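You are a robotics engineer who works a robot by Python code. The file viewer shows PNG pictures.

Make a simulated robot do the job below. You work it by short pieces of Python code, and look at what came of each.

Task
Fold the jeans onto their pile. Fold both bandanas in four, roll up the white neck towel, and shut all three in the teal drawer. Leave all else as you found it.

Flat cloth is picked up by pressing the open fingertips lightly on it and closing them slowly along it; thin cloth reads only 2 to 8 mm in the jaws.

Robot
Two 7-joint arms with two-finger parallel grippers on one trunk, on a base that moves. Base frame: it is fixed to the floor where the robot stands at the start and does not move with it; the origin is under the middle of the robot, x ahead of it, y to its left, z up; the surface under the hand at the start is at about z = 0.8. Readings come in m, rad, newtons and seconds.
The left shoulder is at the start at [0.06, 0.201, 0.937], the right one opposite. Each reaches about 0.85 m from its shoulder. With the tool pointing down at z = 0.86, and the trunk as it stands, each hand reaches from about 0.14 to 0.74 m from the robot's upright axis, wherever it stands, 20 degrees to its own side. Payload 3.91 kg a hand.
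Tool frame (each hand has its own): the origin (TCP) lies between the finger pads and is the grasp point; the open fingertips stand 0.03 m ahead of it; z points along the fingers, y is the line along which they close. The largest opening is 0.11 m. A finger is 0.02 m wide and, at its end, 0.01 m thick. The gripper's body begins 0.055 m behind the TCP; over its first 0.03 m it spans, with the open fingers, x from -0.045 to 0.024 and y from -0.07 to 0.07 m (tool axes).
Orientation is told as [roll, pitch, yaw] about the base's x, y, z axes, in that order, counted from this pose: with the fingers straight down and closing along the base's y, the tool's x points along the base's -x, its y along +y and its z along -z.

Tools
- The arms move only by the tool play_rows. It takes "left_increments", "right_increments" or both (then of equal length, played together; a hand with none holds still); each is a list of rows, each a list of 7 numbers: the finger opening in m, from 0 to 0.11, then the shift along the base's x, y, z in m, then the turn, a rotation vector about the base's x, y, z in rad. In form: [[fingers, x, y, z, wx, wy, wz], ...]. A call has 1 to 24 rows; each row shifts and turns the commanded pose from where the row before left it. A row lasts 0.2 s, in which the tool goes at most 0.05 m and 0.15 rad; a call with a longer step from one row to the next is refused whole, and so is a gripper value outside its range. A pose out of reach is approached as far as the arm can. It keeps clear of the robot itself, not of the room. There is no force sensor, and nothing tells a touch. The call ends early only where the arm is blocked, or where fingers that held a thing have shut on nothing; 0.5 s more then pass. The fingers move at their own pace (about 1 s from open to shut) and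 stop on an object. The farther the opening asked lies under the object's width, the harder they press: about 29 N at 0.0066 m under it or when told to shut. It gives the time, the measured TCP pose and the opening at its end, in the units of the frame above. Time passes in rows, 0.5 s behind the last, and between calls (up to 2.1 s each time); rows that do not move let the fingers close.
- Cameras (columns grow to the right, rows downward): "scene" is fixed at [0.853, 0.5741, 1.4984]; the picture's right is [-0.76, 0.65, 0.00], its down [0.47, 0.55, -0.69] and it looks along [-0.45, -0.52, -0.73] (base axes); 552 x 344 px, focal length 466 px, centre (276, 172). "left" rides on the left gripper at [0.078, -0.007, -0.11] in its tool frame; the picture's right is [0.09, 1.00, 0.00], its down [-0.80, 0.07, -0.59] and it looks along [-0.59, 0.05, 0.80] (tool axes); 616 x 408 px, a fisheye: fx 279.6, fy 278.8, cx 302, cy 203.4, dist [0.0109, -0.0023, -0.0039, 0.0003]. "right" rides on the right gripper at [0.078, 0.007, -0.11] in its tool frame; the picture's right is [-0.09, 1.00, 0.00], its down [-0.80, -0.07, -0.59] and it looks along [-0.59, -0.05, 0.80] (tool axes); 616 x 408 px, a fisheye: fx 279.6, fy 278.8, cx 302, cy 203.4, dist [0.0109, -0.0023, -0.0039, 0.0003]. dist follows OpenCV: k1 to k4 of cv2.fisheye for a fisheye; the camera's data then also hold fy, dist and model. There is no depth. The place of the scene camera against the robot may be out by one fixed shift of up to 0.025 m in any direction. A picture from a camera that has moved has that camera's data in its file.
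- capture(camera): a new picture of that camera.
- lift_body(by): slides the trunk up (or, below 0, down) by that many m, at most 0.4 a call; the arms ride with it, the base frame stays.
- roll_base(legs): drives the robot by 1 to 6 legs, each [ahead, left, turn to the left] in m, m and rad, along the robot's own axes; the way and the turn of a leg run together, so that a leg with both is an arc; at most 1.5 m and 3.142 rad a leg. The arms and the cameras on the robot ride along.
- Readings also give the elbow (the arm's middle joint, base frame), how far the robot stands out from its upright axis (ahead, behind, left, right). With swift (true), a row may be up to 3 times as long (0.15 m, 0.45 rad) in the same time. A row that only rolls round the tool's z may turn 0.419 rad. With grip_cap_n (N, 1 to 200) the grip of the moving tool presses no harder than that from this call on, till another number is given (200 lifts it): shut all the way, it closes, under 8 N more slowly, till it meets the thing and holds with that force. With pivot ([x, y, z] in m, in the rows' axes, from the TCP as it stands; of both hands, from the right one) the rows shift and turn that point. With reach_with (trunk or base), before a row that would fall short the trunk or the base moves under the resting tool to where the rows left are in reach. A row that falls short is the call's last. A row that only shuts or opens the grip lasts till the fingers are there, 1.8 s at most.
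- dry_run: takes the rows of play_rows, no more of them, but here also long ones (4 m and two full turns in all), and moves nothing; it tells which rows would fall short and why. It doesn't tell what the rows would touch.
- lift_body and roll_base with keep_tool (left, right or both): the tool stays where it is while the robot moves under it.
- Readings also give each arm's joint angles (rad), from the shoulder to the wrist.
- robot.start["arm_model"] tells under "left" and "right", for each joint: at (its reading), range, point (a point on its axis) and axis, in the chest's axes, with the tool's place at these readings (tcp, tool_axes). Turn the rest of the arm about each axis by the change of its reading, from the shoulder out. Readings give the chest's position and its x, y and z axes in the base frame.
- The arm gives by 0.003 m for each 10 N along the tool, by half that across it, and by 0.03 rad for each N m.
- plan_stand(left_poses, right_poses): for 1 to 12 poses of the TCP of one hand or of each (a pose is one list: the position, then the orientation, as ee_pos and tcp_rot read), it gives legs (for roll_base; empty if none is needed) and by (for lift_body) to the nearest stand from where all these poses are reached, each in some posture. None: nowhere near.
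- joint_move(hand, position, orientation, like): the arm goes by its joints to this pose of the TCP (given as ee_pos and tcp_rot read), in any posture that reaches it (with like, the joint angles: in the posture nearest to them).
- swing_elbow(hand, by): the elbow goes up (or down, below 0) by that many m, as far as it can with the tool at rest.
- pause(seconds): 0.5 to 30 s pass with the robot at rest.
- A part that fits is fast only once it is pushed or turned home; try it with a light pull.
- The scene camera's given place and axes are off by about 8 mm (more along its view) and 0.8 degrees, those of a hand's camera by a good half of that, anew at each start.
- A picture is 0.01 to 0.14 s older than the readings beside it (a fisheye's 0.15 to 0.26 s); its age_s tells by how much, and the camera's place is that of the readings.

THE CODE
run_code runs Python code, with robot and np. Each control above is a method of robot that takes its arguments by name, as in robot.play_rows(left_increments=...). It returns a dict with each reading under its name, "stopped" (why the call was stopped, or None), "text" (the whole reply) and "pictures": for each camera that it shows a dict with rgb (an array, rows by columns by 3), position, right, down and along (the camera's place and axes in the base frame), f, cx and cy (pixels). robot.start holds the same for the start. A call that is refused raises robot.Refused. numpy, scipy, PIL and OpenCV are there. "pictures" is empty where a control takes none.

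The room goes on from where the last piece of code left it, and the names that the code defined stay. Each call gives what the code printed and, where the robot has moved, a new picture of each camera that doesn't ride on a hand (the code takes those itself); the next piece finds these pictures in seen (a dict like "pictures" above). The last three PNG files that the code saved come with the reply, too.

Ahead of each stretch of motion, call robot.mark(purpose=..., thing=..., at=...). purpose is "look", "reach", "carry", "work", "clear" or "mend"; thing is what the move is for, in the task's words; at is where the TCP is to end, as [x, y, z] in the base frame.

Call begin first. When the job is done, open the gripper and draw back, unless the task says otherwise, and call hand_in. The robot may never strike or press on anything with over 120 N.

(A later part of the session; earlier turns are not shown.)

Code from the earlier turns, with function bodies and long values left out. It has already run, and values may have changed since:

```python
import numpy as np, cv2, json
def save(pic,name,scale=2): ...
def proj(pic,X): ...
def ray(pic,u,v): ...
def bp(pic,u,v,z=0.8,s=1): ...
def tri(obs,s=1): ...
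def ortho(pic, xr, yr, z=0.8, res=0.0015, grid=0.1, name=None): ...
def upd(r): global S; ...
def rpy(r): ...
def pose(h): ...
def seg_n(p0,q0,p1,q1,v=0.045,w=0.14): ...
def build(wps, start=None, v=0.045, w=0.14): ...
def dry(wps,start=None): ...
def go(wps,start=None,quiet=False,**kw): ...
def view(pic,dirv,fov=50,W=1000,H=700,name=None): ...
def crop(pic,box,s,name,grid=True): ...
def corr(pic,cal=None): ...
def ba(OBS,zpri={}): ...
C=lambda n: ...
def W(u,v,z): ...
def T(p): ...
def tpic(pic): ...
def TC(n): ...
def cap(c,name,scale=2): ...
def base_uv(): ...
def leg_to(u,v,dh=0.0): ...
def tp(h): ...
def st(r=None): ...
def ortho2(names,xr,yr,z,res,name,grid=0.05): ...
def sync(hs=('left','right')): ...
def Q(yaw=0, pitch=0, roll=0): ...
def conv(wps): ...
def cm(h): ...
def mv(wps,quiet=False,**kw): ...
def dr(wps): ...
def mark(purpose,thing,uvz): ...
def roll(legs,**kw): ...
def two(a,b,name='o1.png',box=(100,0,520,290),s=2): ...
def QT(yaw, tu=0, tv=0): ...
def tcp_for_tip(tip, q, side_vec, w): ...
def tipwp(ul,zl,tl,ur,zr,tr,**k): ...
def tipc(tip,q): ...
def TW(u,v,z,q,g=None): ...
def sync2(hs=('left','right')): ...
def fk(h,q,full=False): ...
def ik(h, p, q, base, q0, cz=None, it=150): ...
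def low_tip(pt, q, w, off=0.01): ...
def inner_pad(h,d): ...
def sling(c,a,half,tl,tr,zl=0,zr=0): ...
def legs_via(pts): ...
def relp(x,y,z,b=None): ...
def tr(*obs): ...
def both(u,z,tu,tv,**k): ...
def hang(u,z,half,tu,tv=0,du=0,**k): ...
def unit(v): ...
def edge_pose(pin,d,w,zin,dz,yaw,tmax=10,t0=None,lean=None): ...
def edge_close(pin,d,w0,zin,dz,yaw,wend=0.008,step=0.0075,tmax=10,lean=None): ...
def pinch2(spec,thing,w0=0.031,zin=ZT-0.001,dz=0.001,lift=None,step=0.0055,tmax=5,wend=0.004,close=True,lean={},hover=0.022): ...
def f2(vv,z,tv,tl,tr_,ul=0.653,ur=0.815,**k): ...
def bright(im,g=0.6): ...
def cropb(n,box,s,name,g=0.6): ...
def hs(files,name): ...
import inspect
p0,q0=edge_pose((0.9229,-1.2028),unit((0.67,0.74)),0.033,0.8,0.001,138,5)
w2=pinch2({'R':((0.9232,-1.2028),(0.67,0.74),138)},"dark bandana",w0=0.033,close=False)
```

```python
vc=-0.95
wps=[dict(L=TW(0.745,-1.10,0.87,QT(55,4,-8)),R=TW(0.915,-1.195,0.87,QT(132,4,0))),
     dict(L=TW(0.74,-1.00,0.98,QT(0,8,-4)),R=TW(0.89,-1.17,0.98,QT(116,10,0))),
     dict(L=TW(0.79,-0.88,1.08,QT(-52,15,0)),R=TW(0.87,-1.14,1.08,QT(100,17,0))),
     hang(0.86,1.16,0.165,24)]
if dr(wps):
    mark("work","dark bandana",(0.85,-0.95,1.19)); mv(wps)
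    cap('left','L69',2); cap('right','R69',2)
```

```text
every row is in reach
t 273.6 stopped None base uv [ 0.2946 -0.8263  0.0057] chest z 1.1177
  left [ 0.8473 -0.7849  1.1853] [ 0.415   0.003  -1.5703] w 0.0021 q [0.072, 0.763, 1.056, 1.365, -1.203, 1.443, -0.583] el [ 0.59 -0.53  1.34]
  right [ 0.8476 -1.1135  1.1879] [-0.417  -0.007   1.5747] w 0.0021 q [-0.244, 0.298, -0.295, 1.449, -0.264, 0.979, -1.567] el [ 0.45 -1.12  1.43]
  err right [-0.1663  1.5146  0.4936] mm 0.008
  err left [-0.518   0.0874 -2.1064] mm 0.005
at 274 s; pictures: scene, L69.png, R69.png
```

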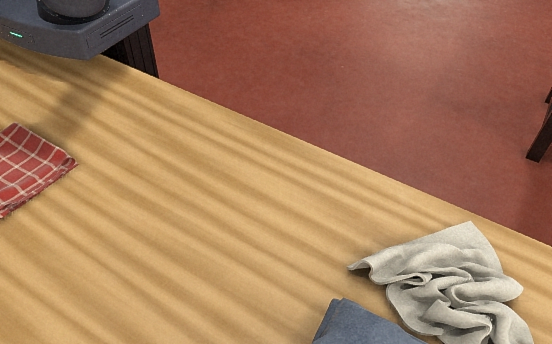

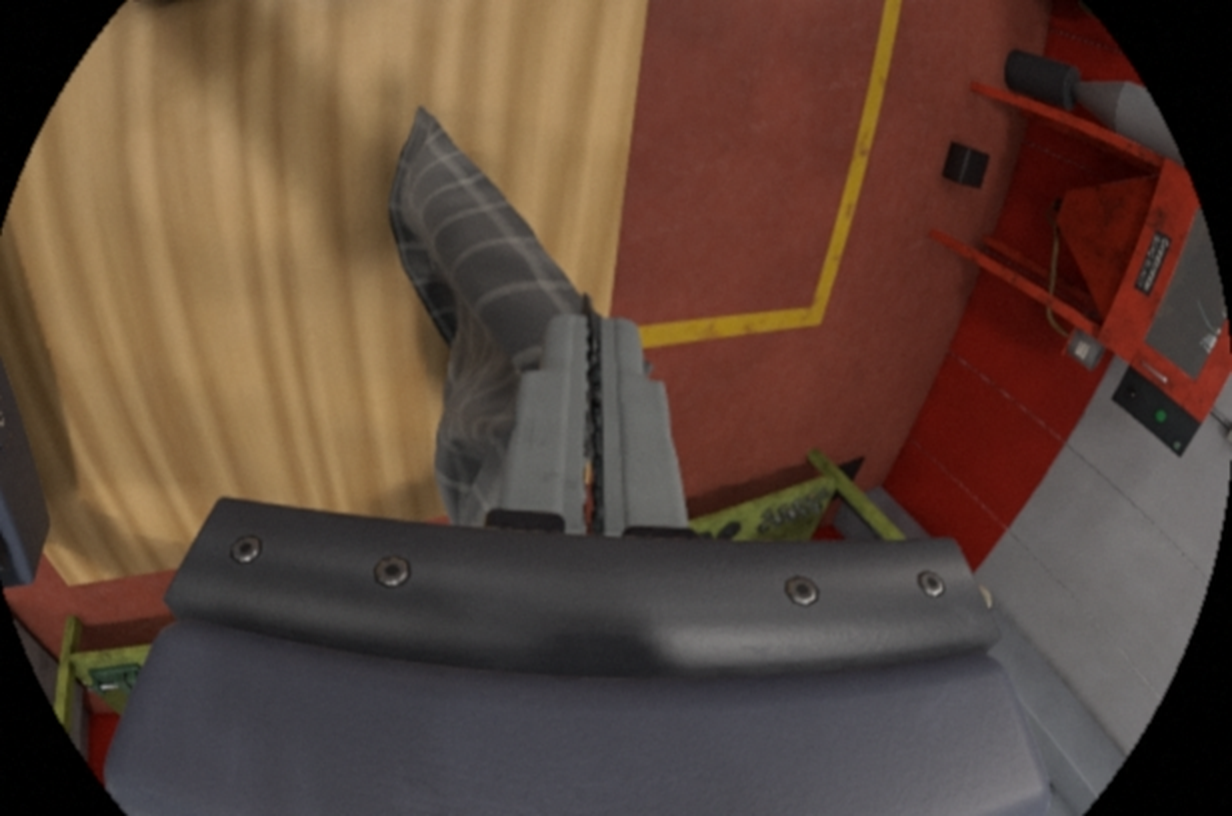

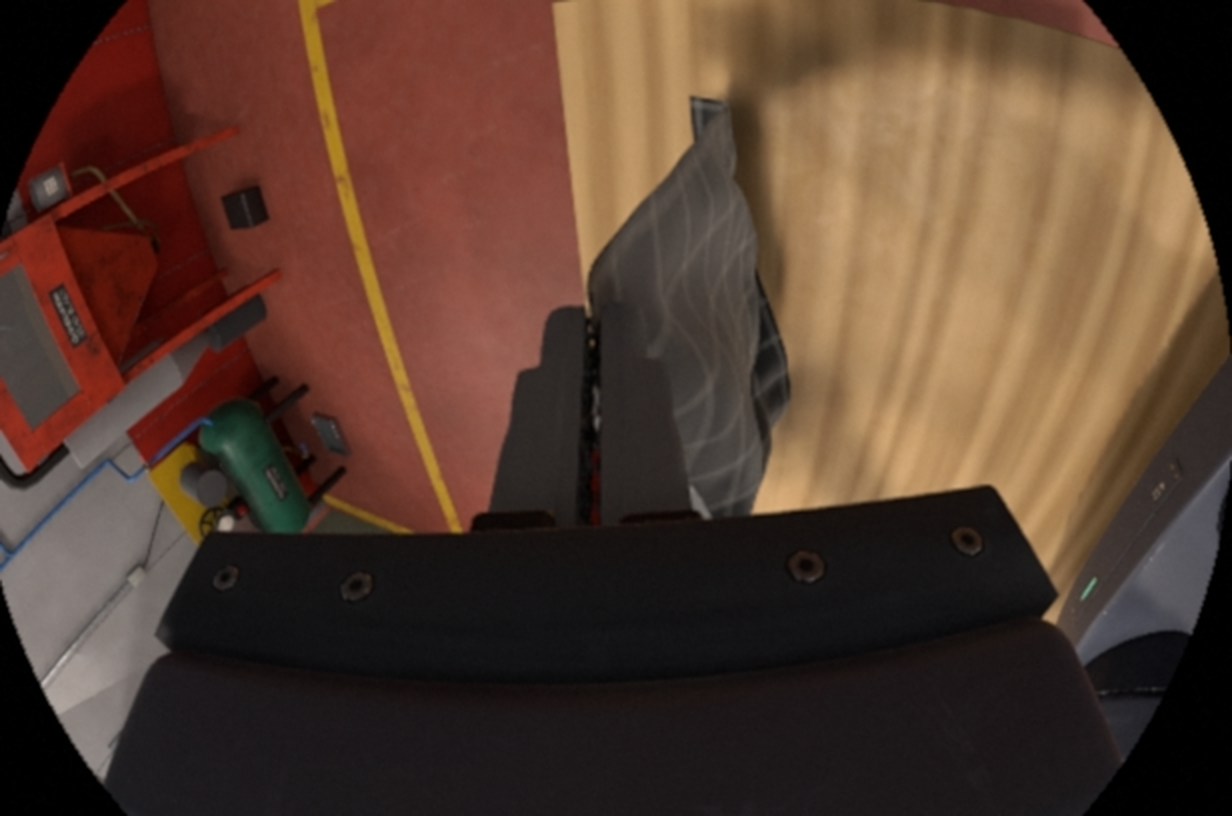

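```python
vc=-0.925
wps=[hang(0.925,1.25,0.184,36)]
if dr(wps):
    mark("work","dark bandana",(0.91,-0.925,1.27)); mv(wps)
    cap('left','L70',2); cap('right','R70',2)
```

```text
every row is in reach
t 276.3 stopped None base uv [ 0.2946 -0.8263  0.0057] chest z 1.1175
  left [ 0.9065 -0.7412  1.2728] [ 0.628   0.002  -1.5723] w 0.0021 q [0.073, 0.716, 1.072, 1.147, -1.3, 1.41, -0.785] el [ 0.58 -0.52  1.35]
  right [ 0.9071 -1.1072  1.2747] [-0.627  -0.002   1.5787] w 0.0021 q [-0.295, 0.363, -0.314, 1.173, -0.227, 0.993, -1.59] el [ 0.47 -1.11  1.43]
  err right [-0.2976  1.8308  0.4295] mm 0.008
  err left [-0.8715 -0.2155 -1.4705] mm 0.003
at 277 s; pictures: scene, L70.png, R70.png
```

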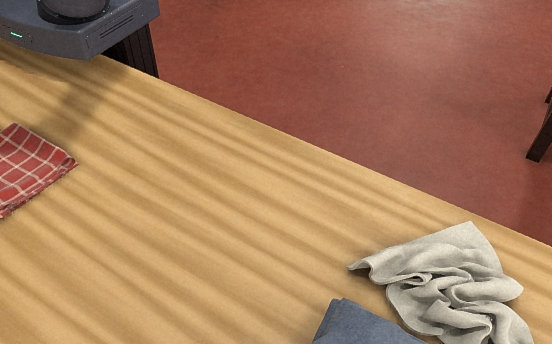

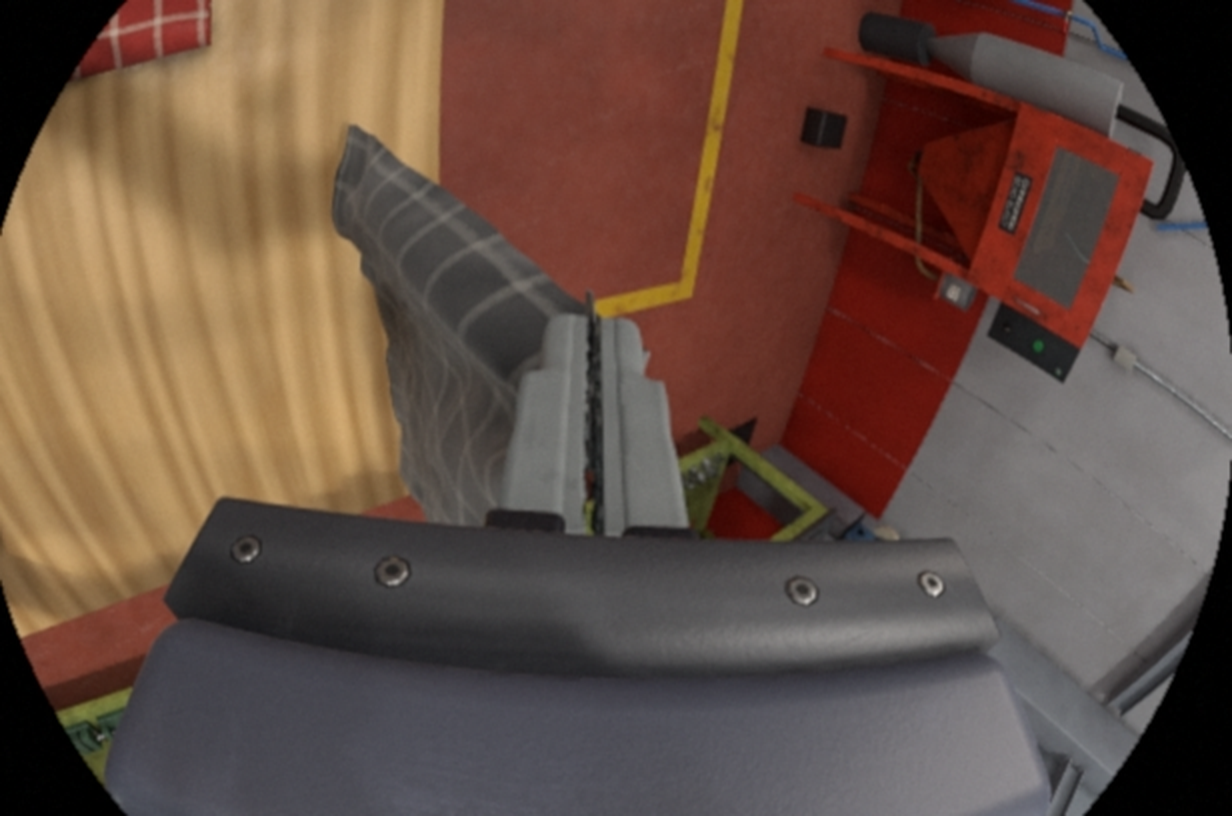

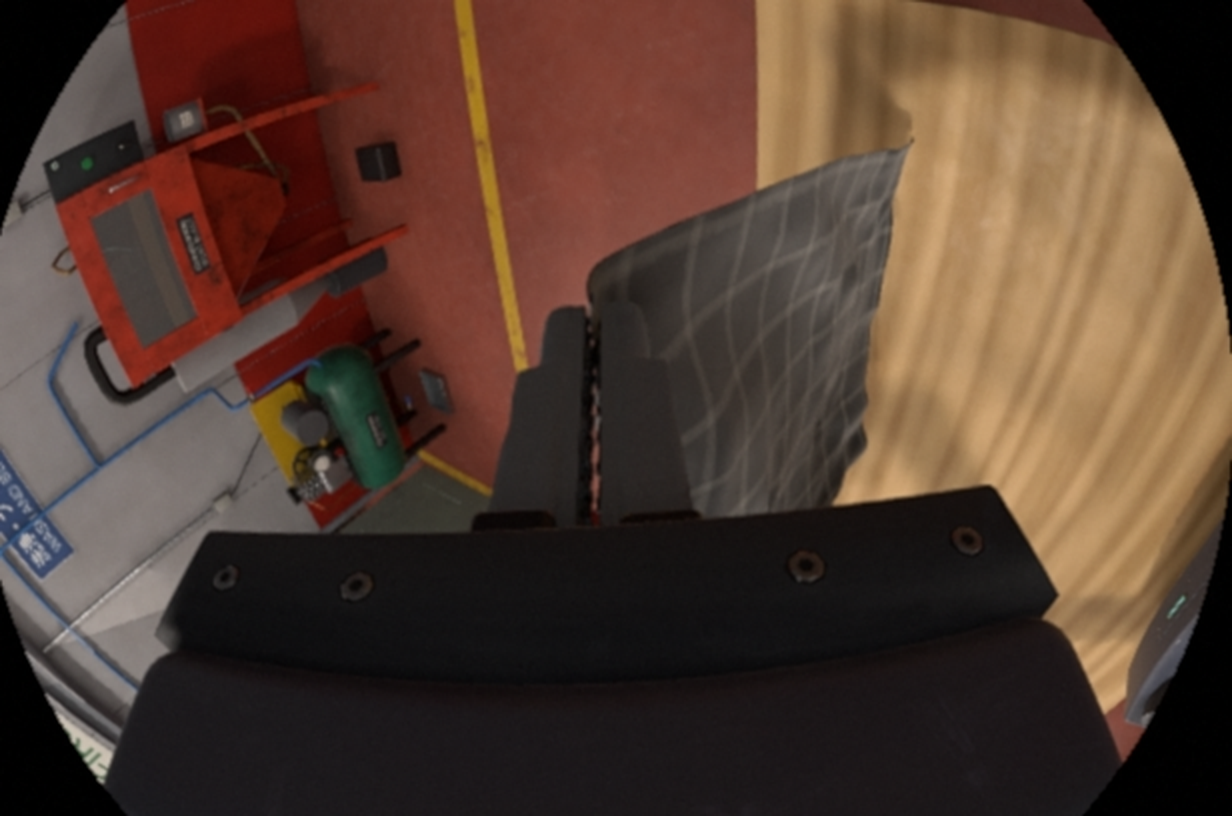

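```python
for n,px,py in (('R70',912/2,143/2),('L70',353/2,126/2),('R69',692/2,97/2),('L69',421/2,107/2)):
    print(n,[T(bp(C(n),px,py,z)).round(3) for z in (0.801,0.83,0.86,0.9)])
cropb('R70',(380,30,500,130),8,'a.png') if False else None
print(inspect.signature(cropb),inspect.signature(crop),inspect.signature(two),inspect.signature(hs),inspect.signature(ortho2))
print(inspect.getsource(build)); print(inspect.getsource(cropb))
```

```text
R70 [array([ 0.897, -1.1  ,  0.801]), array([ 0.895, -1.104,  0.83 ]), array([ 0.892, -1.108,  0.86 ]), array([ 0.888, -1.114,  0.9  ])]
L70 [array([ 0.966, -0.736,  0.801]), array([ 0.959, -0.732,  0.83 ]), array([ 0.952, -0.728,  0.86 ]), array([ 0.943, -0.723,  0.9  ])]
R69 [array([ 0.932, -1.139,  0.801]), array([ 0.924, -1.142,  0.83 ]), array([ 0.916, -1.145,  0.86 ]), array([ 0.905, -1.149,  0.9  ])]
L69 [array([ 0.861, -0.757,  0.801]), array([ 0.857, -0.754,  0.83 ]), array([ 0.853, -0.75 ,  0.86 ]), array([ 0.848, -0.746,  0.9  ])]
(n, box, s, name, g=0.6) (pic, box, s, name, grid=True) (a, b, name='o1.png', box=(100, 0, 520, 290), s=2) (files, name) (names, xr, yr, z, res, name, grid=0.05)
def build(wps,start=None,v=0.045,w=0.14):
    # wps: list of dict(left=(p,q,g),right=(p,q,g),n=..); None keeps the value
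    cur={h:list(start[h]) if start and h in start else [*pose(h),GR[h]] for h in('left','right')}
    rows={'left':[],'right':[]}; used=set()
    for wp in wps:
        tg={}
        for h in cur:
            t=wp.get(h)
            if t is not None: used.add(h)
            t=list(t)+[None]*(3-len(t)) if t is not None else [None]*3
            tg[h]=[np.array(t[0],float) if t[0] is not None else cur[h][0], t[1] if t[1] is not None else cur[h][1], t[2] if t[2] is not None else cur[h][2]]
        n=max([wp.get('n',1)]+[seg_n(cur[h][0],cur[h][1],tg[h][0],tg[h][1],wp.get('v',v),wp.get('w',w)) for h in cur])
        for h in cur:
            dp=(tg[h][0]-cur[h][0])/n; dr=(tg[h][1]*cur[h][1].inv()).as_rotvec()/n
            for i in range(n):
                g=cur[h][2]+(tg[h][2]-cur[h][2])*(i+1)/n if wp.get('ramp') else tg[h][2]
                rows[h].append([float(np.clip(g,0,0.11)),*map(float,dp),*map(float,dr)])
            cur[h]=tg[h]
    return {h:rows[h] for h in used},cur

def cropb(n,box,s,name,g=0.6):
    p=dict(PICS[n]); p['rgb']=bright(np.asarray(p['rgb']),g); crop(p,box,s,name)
at 277 s; pictures: none, as the robot has not moved
```

```python
mark("work","dark bandana",(0.73,-0.925,1.27))
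roll([leg_to(0.12,-0.828)])
print(cm('left')[0],cm('right')[0])
o=-0.04; H=0.190; vc=-0.925
wps=[hang(0.895+o,1.215,H,43)]
if dr(wps+[hang(0.835+o,1.168,H,38),hang(0.69+o,1.045,H,27),hang(0.57+o,0.955,H,15),hang(0.50+o,0.91,H,8)]):
    mark("work","dark bandana",(0.835,-0.925,1.235)); mv(wps)
    cap('left','L71',2); cap('right','R71',2)
```

```text
t 279.1 stopped None base uv [ 0.1262 -0.8282 -0.0033] chest z 1.1175
  left [ 0.735  -0.7458  1.2731] [ 0.628   0.002  -1.5793] w 0.0021 q [0.075, 0.714, 1.073, 1.147, -1.3, 1.41, -0.785] el [ 0.41 -0.53  1.35]
  right [ 0.7326 -1.1121  1.2751] [-0.63    0.002   1.5717] w 0.0021 q [-0.297, 0.358, -0.314, 1.182, -0.232, 0.986, -1.588] el [ 0.3  -1.11  1.43]
[ 0.7359 -0.7456  1.2746] [ 0.7329 -1.1139  1.2747]
every row is in reach
t 280.3 stopped None base uv [ 0.1262 -0.8282 -0.0033] chest z 1.1185
  left [ 0.8349 -0.7363  1.2342] [ 0.747  -0.002  -1.5723] w 0.0021 q [0.038, 0.906, 0.991, 0.932, -1.457, 1.218, -0.878] el [ 0.45 -0.55  1.31]
  right [ 0.8359 -1.1116  1.2354] [-0.751  -0.002   1.5837] w 0.0021 q [-0.157, 0.627, -0.25, 0.939, -0.14, 0.824, -1.663] el [ 0.38 -1.1   1.39]
  err right [ 1.3735  3.4061 -1.5406] mm 0.013
  err left [ 0.3961 -1.3082 -2.7406] mm 0.004
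at 281 s; pictures: scene, L71.png, R71.png
```

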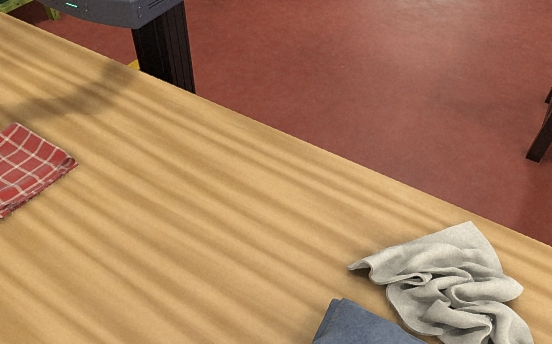

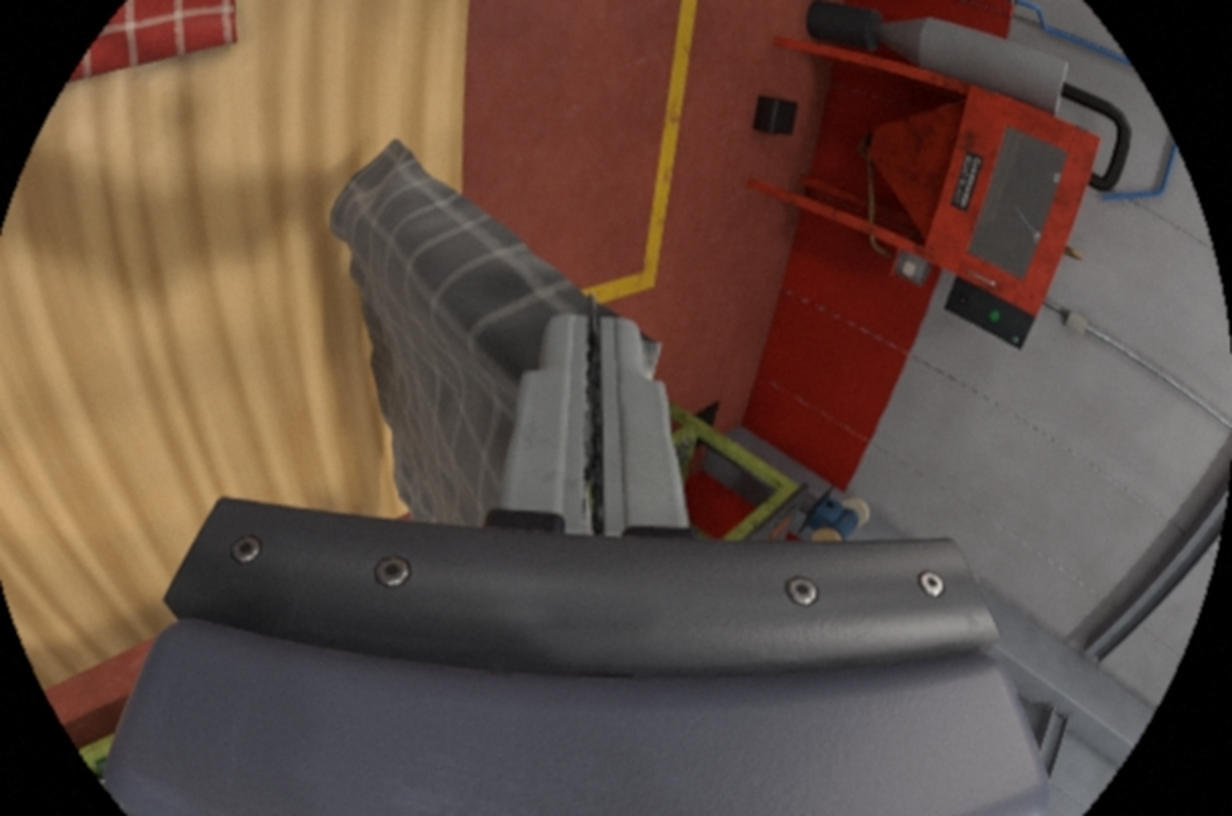

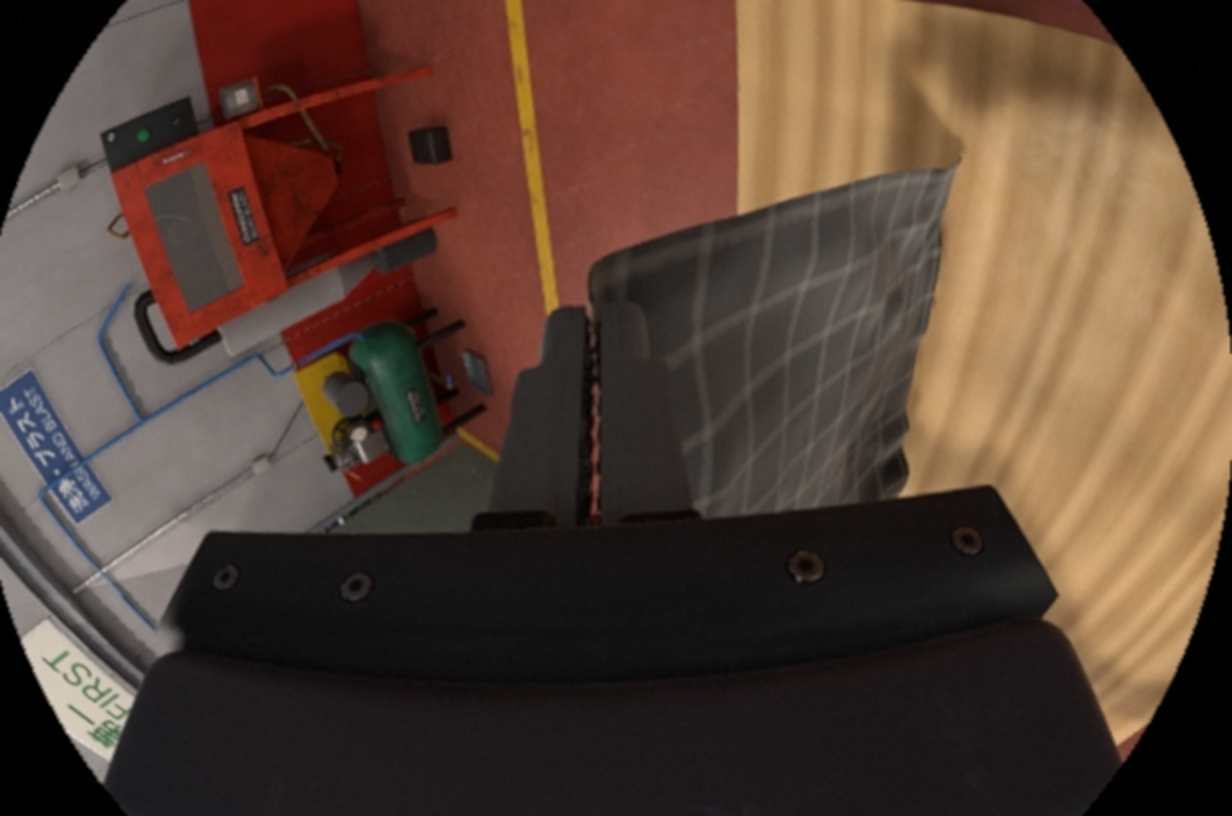

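```python
H=0.1885
mark("work","dark bandana",(0.53,-0.925,0.985))
mv([hang(0.835+o,1.178,H,38,v=0.03),hang(0.69+o,1.05,H,27,v=0.035),hang(0.57+o,0.955,H,15,v=0.035)])
cap('left','L72',2); cap('right','R72',2)
ortho2(['L72','R72'],(0.45,0.95),(-1.2,-0.65),0.802,0.0008,'o.png') if False else None
```

```text
t 284.4 stopped None base uv [ 0.1262 -0.8282 -0.0033] chest z 1.1181
  left [ 0.5207 -0.7368  0.9827] [ 0.264  -0.003  -1.5733] w 0.0021 q [0.365, 0.74, 0.974, 2.166, -1.367, 1.045, -0.094] el [ 0.4  -0.47  1.32]
  right [ 0.5209 -1.111   0.9837] [-0.269   0.      1.5787] w 0.0021 q [-0.234, 0.283, -0.476, 2.192, -0.391, 0.379, -1.494] el [ 0.28 -1.12  1.43]
  err right [-1.3524  2.5268 -0.2778] mm 0.011
  err left [-1.5476 -0.3003 -1.2778] mm 0.005
at 285 s; pictures: scene, L72.png, R72.png
```

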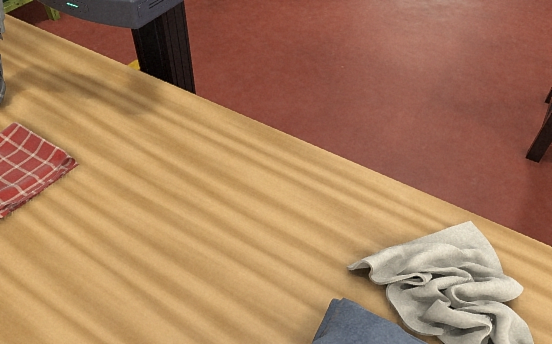

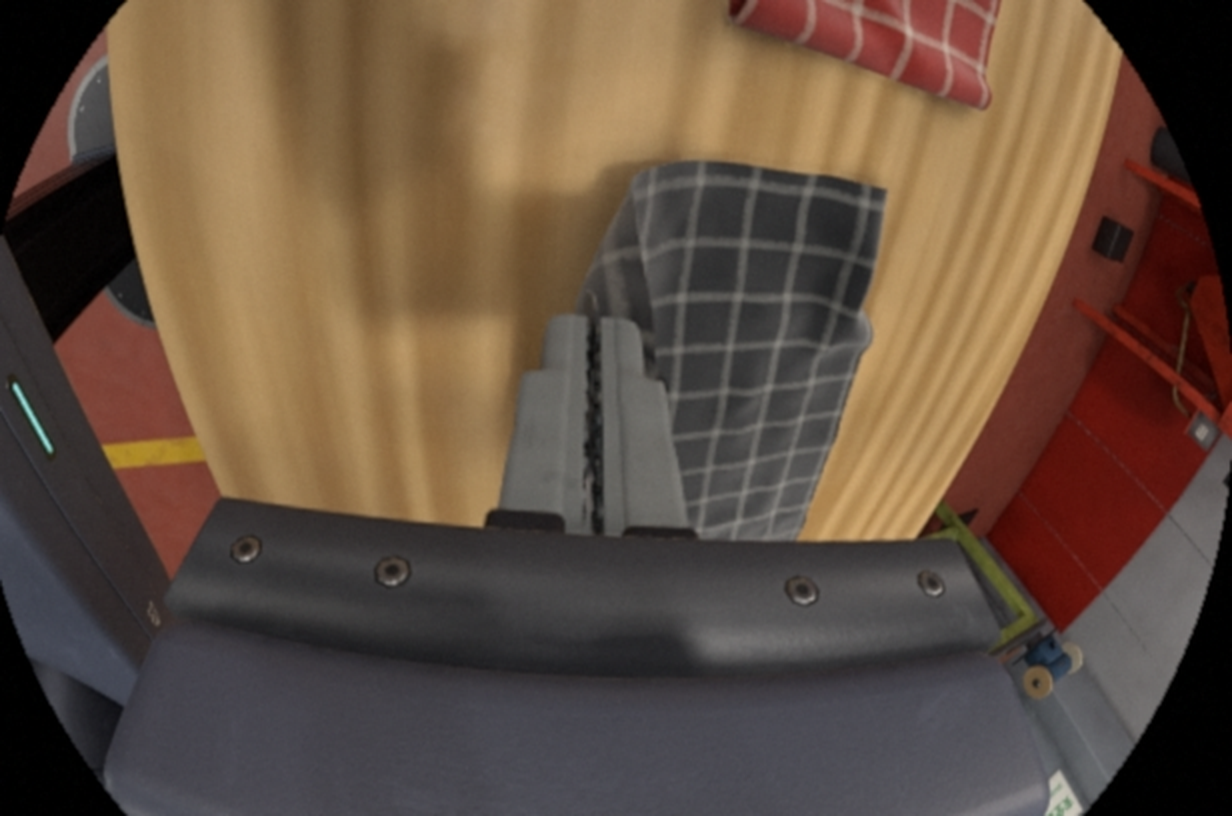

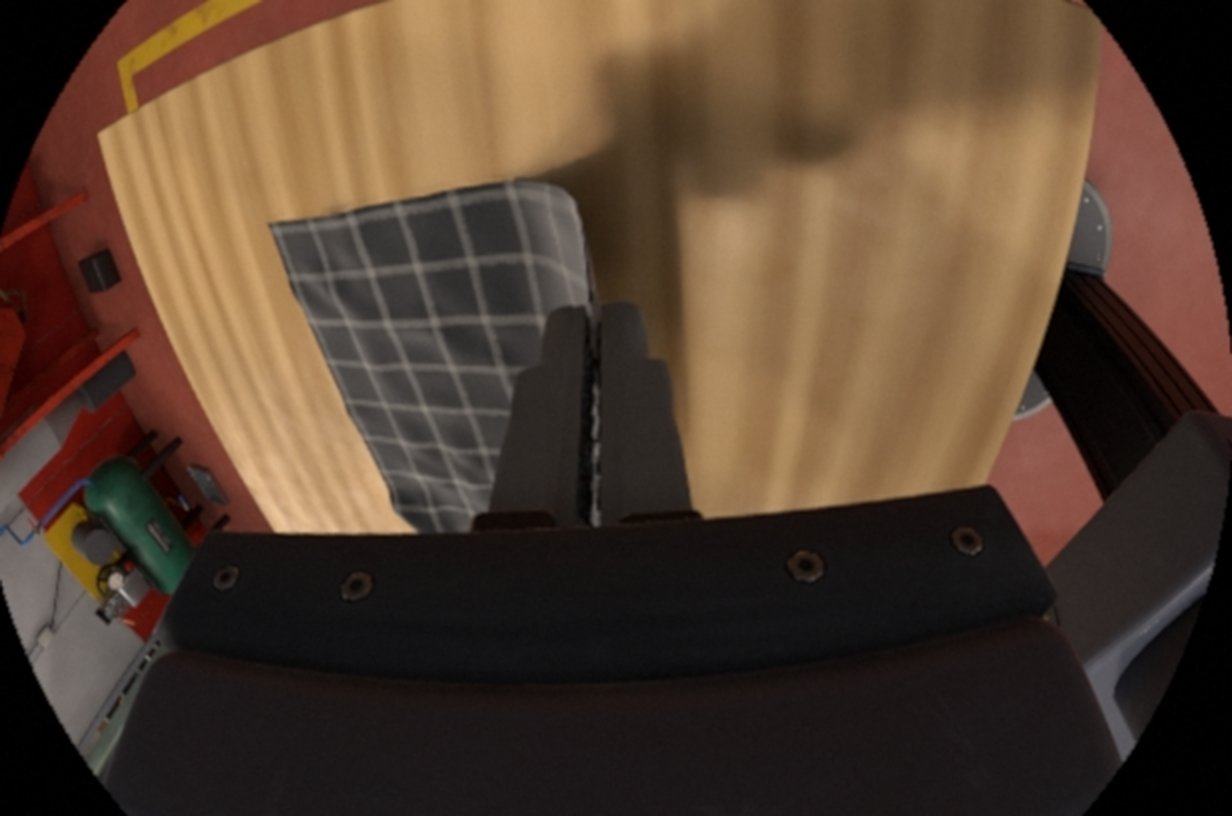

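```python
ortho2(['L72','R72'],[(0.5,0.92),(0.5,0.92)],[(-1.0,-0.65),(-1.2,-0.85)],0.802,0.0006,'o.png')
print(T(bp(C('L72'),886/2,189/2,0.802)),T(bp(C('R72'),270/2,223/2,0.802)))
```

```text
[ 0.7689 -0.7153  0.802 ] [ 0.8218 -1.1073  0.802 ]
at 285 s; pictures: o.png
```

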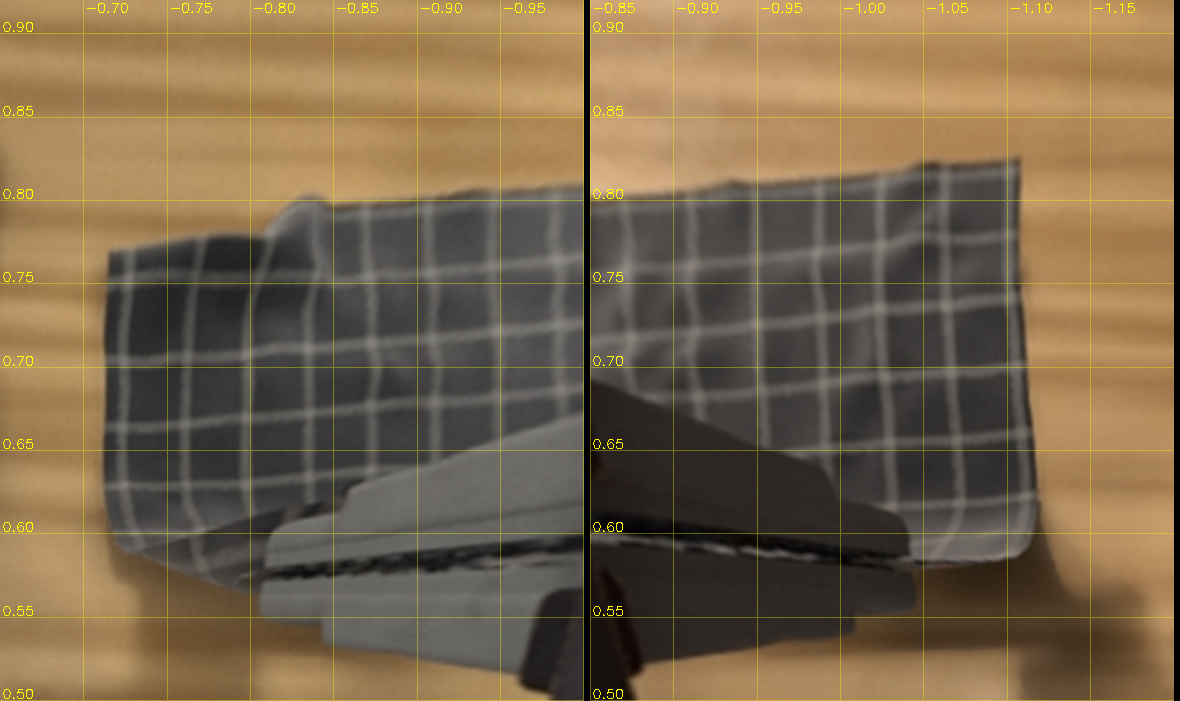

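```python
wps=[hang(0.445,0.935,H,8,v=0.025)]
if dr(wps):
    mark("work","dark bandana",(0.44,-0.925,0.965)); mv(wps)
    cap('left','L73',2); cap('right','R73',0)
    ortho2(['L73','R73'],[(0.45,0.87),(0.45,0.87)],[(-1.0,-0.65),(-1.2,-0.85)],0.802,0.0006,'o.png')
```

```text
every row is in reach
t 286.3 stopped None base uv [ 0.1262 -0.8282 -0.0033] chest z 1.1171
  left [ 0.4399 -0.7367  0.9634] [ 0.14   -0.003  -1.5743] w 0.0021 q [0.363, 0.735, 1.016, 2.347, -1.297, 1.035, 0.042] el [ 0.4  -0.47  1.33]
  right [ 0.4404 -1.1117  0.9646] [-0.145  -0.004   1.5787] w 0.0021 q [-0.257, 0.195, -0.553, 2.375, -0.487, 0.403, -1.454] el [ 0.25 -1.13  1.43]
  err right [-0.3978  1.8094 -0.108 ] mm 0.01
  err left [-0.9345 -0.1612 -1.308 ] mm 0.005
at 286 s; pictures: scene, L73.png, o.png
```

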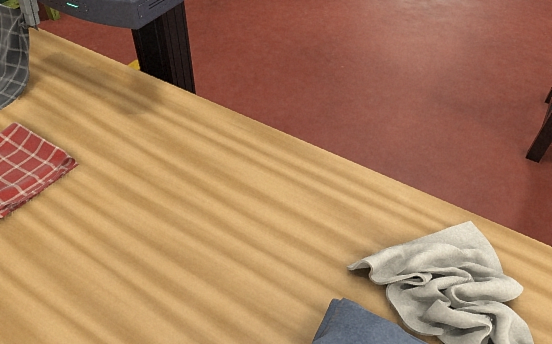

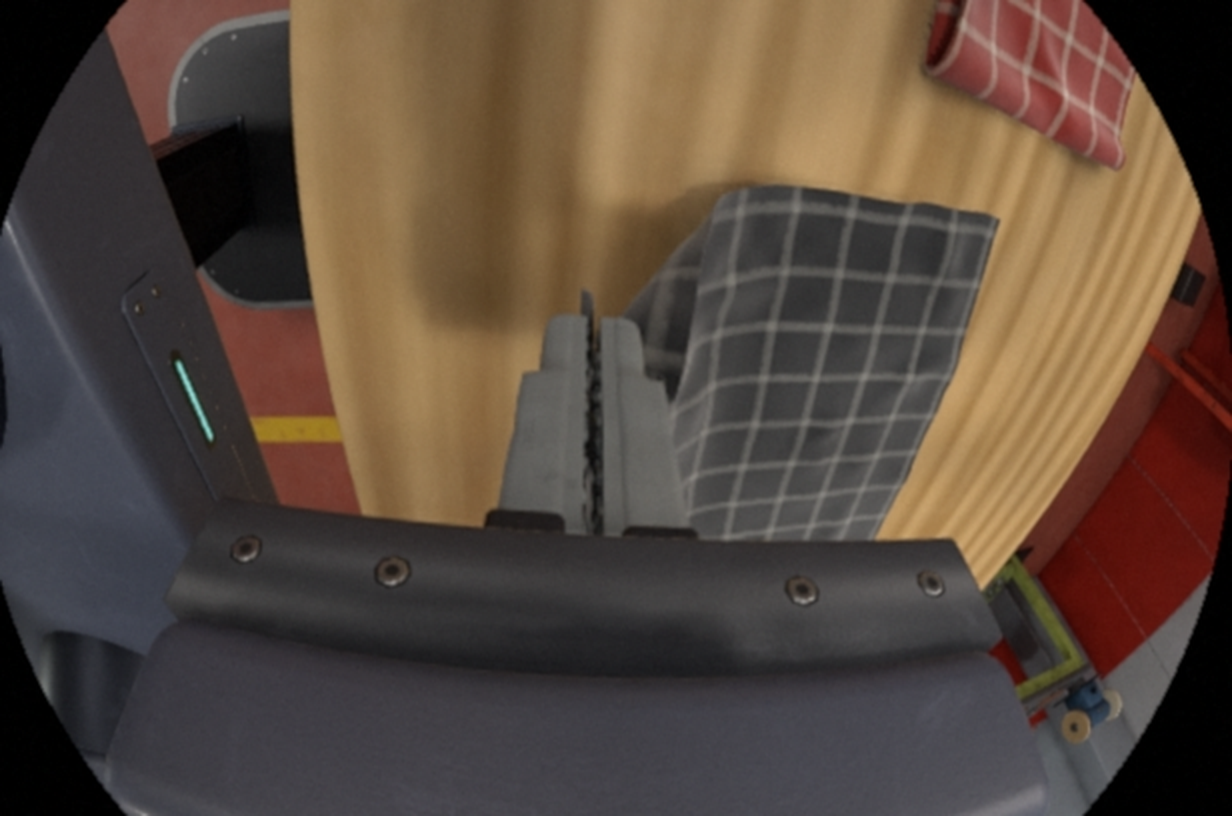

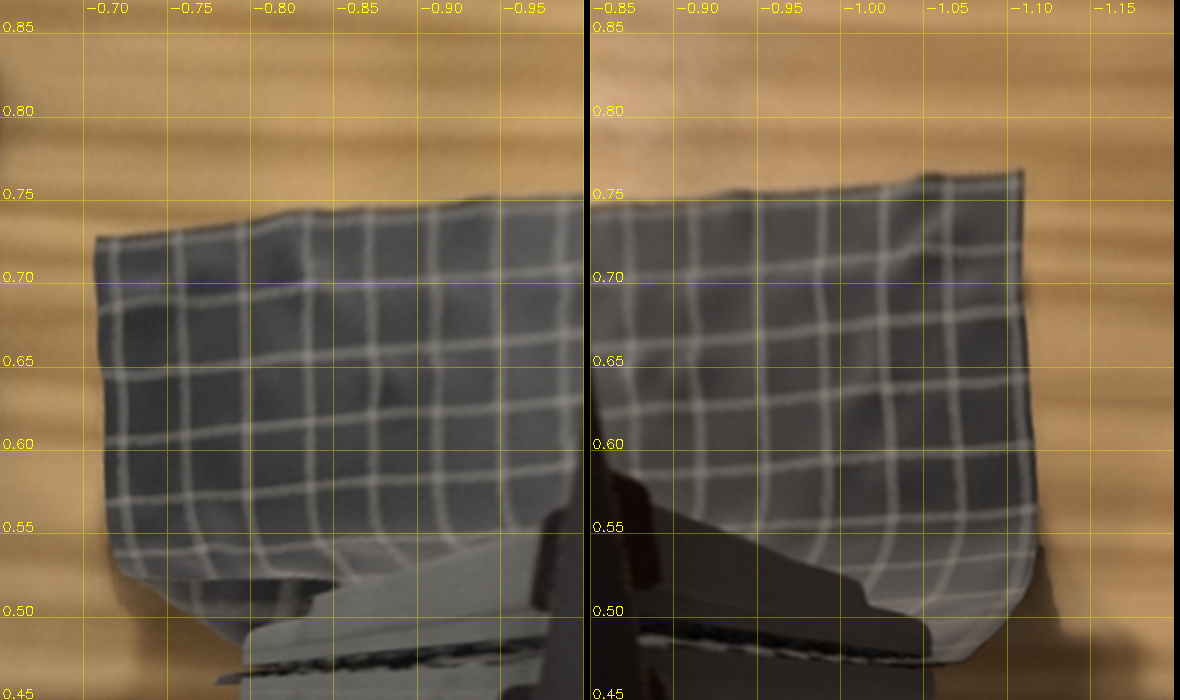

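```python
cap('scene','S73',0)
cropb('S73',(0,0,90,120),8,'a.png')
cropb('L73',(270,70,450,280),5,'b.png')
cropb('R73',(150,70,340,280),5,'c.png')
```

```text
at 286 s; pictures: a.png, b.png, c.png
```

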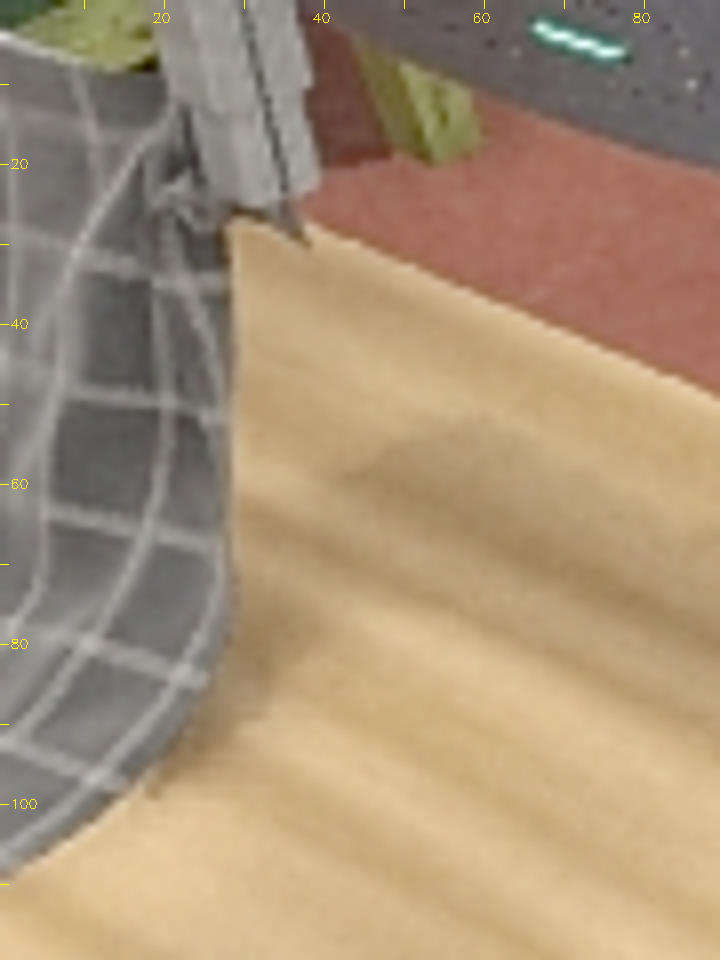

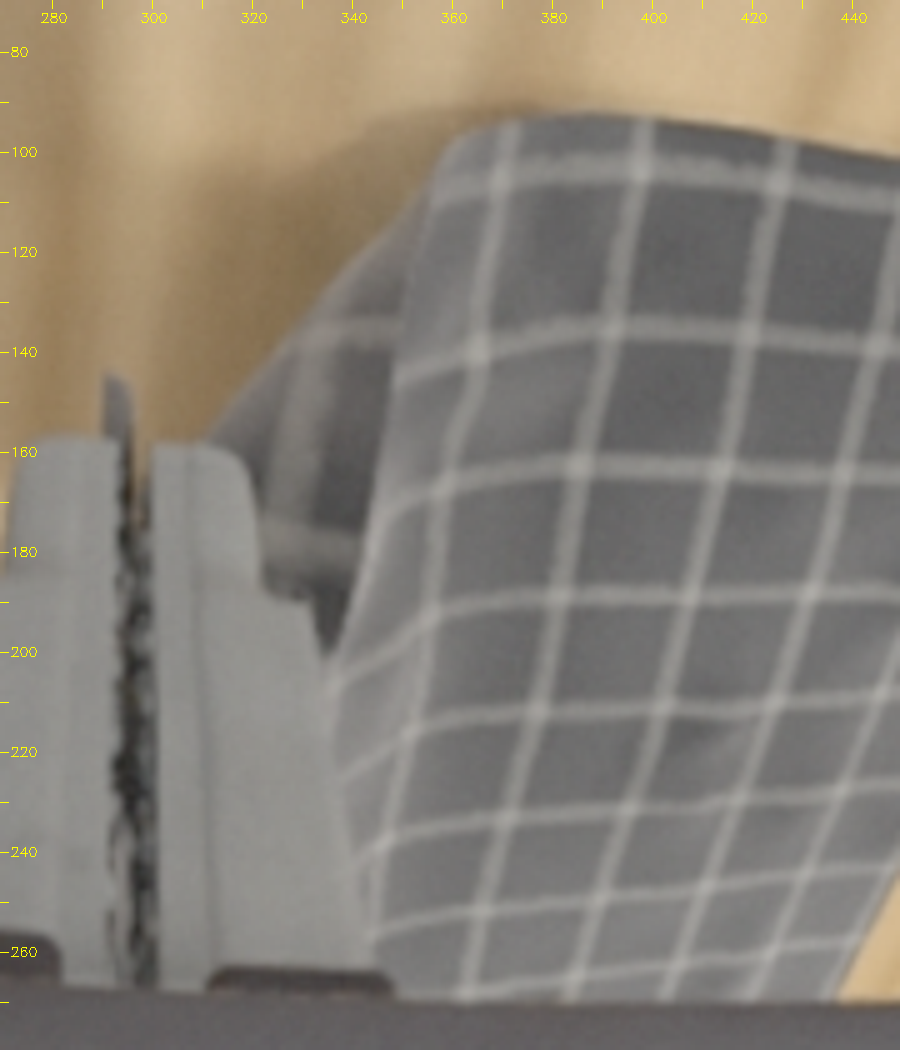

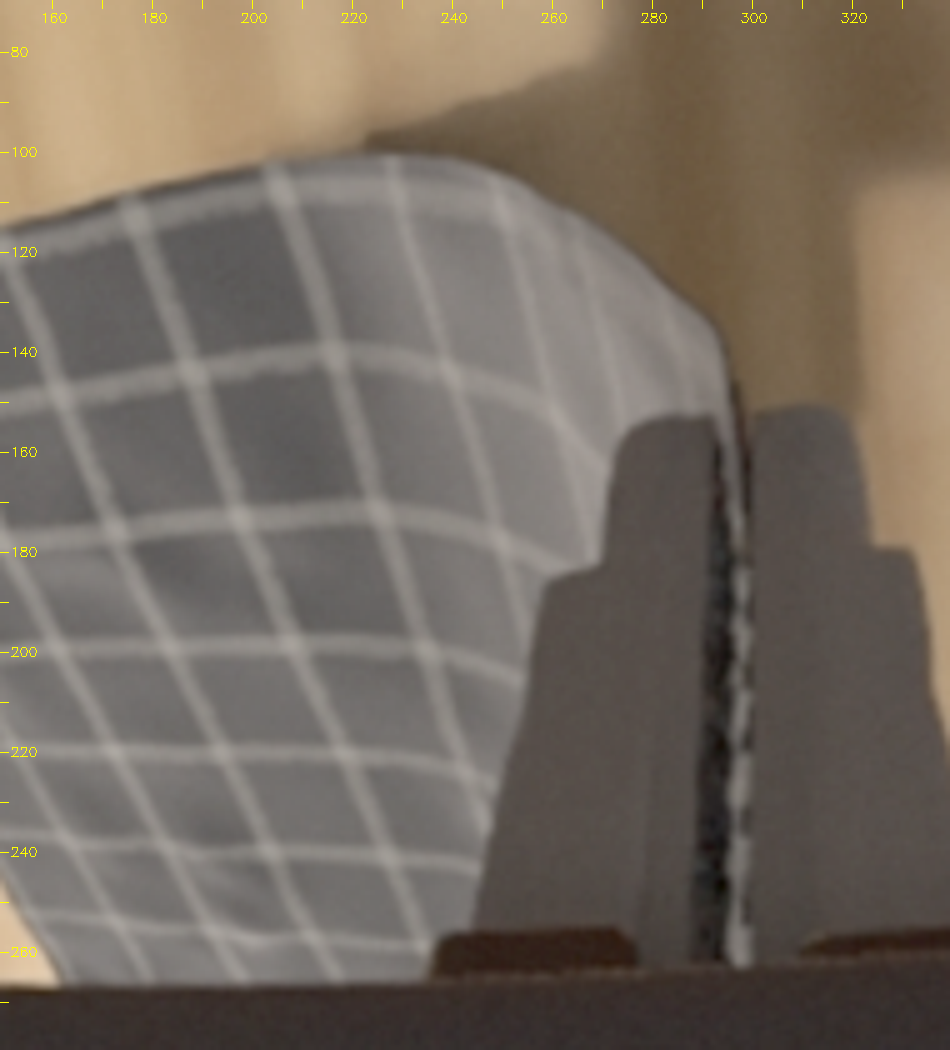

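```python
for P in [(0.643,-0.711,0.802),(0.604,-0.712,0.802),(0.567,-0.714,0.803),(0.537,-0.716,0.81),(0.445,-0.7365,0.935)]:
    u,v,ok=proj(TC('S73'),np.array([[P]])); print(P,u,v)
print(tr(('S73',16,98),('L73',398/1,93)),tr(('S73',26,85),('L73',372,94)),tr(('S73',38,30),('L73',292,145)))
print(tr(('S73',19.5,68-1),('L73',350,146)))
```

```text
(0.643, -0.711, 0.802) [[-14.548]] [[118.6198]]
(0.604, -0.712, 0.802) [[0.0766]] [[109.1876]]
(0.567, -0.714, 0.803) [[12.9128]] [[100.1243]]
(0.537, -0.716, 0.81) [[21.8783]] [[90.8967]]
(0.445, -0.7365, 0.935) [[28.9437]] [[24.1031]]
(array([ 0.5619, -0.7103,  0.8083]), array([0.0023, 0.0023])) (array([ 0.5265, -0.7113,  0.8233]), array([0.0025, 0.0025])) (array([ 0.4404, -0.7207,  0.9232]), array([0.0022, 0.0022]))
(array([ 0.5034, -0.7541,  0.8461]), array([0.0048, 0.0048]))
at 286 s; pictures: none, as the robot has not moved
```

```python
cR=np.array([0.768,-1.110]); cL=np.array([0.728,-0.707]); e=unit(cL-cR); n=np.array([e[1],-e[0]]); sk=np.degrees(np.arctan2(n[1],n[0])); print(n,sk)
def fw(oL,zL,oR,zR,tu,gL=None,gR=None,**k):
    a=cL+oL*n-0.021*e; b=cR+oR*n+0.015*e
    return dict(L=TW(a[0],a[1],zL,QT(-90+sk,tu*n[0],tu*n[1]),gL),R=TW(b[0],b[1],zR,QT(90+sk,tu*n[0],tu*n[1]),gR),**k)
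wps=[fw(-0.255,0.915,-0.278,0.94,6,v=0.03),fw(-0.18,0.915,-0.178,0.945,2,v=0.035),fw(-0.115,0.882,-0.098,0.90,-2,v=0.035),fw(-0.075,0.845,-0.048,0.85,-4,v=0.03),fw(-0.056,0.818,-0.027,0.815,-5,v=0.02)]
if dr(wps):
    mark("work","dark bandana",(0.71,-0.91,0.846)); mv(wps)
    cap('left','L74',2); cap('right','R74',2); cap('scene','S74',0); cropb('S74',(0,60,90,180),8,'a.png')
```

```text
[0.9951 0.0988] 5.668360383836388
every row is in reach
t 290.3 stopped None base uv [ 0.1262 -0.8282 -0.0033] chest z 1.1172
  left [ 0.6769 -0.7333  0.8463] [-0.084   0.     -1.4723] w 0.0021 q [0.288, 1.311, 0.787, 1.297, -1.22, 1.241, -0.641] el [ 0.5  -0.51  1.17]
  right [ 0.7422 -1.0954  0.8446] [0.082  0.     1.6757] w 0.0021 q [0.019, 1.204, -0.272, 0.949, -0.131, 1.042, -1.721] el [ 0.5  -1.08  1.23]
  err right [-0.0435  2.0633 -0.2858] mm 0.008
  err left [-0.0464 -0.1673 -1.5858] mm 0.003
at 290 s; pictures: scene, L74.png, R74.png, a.png
```

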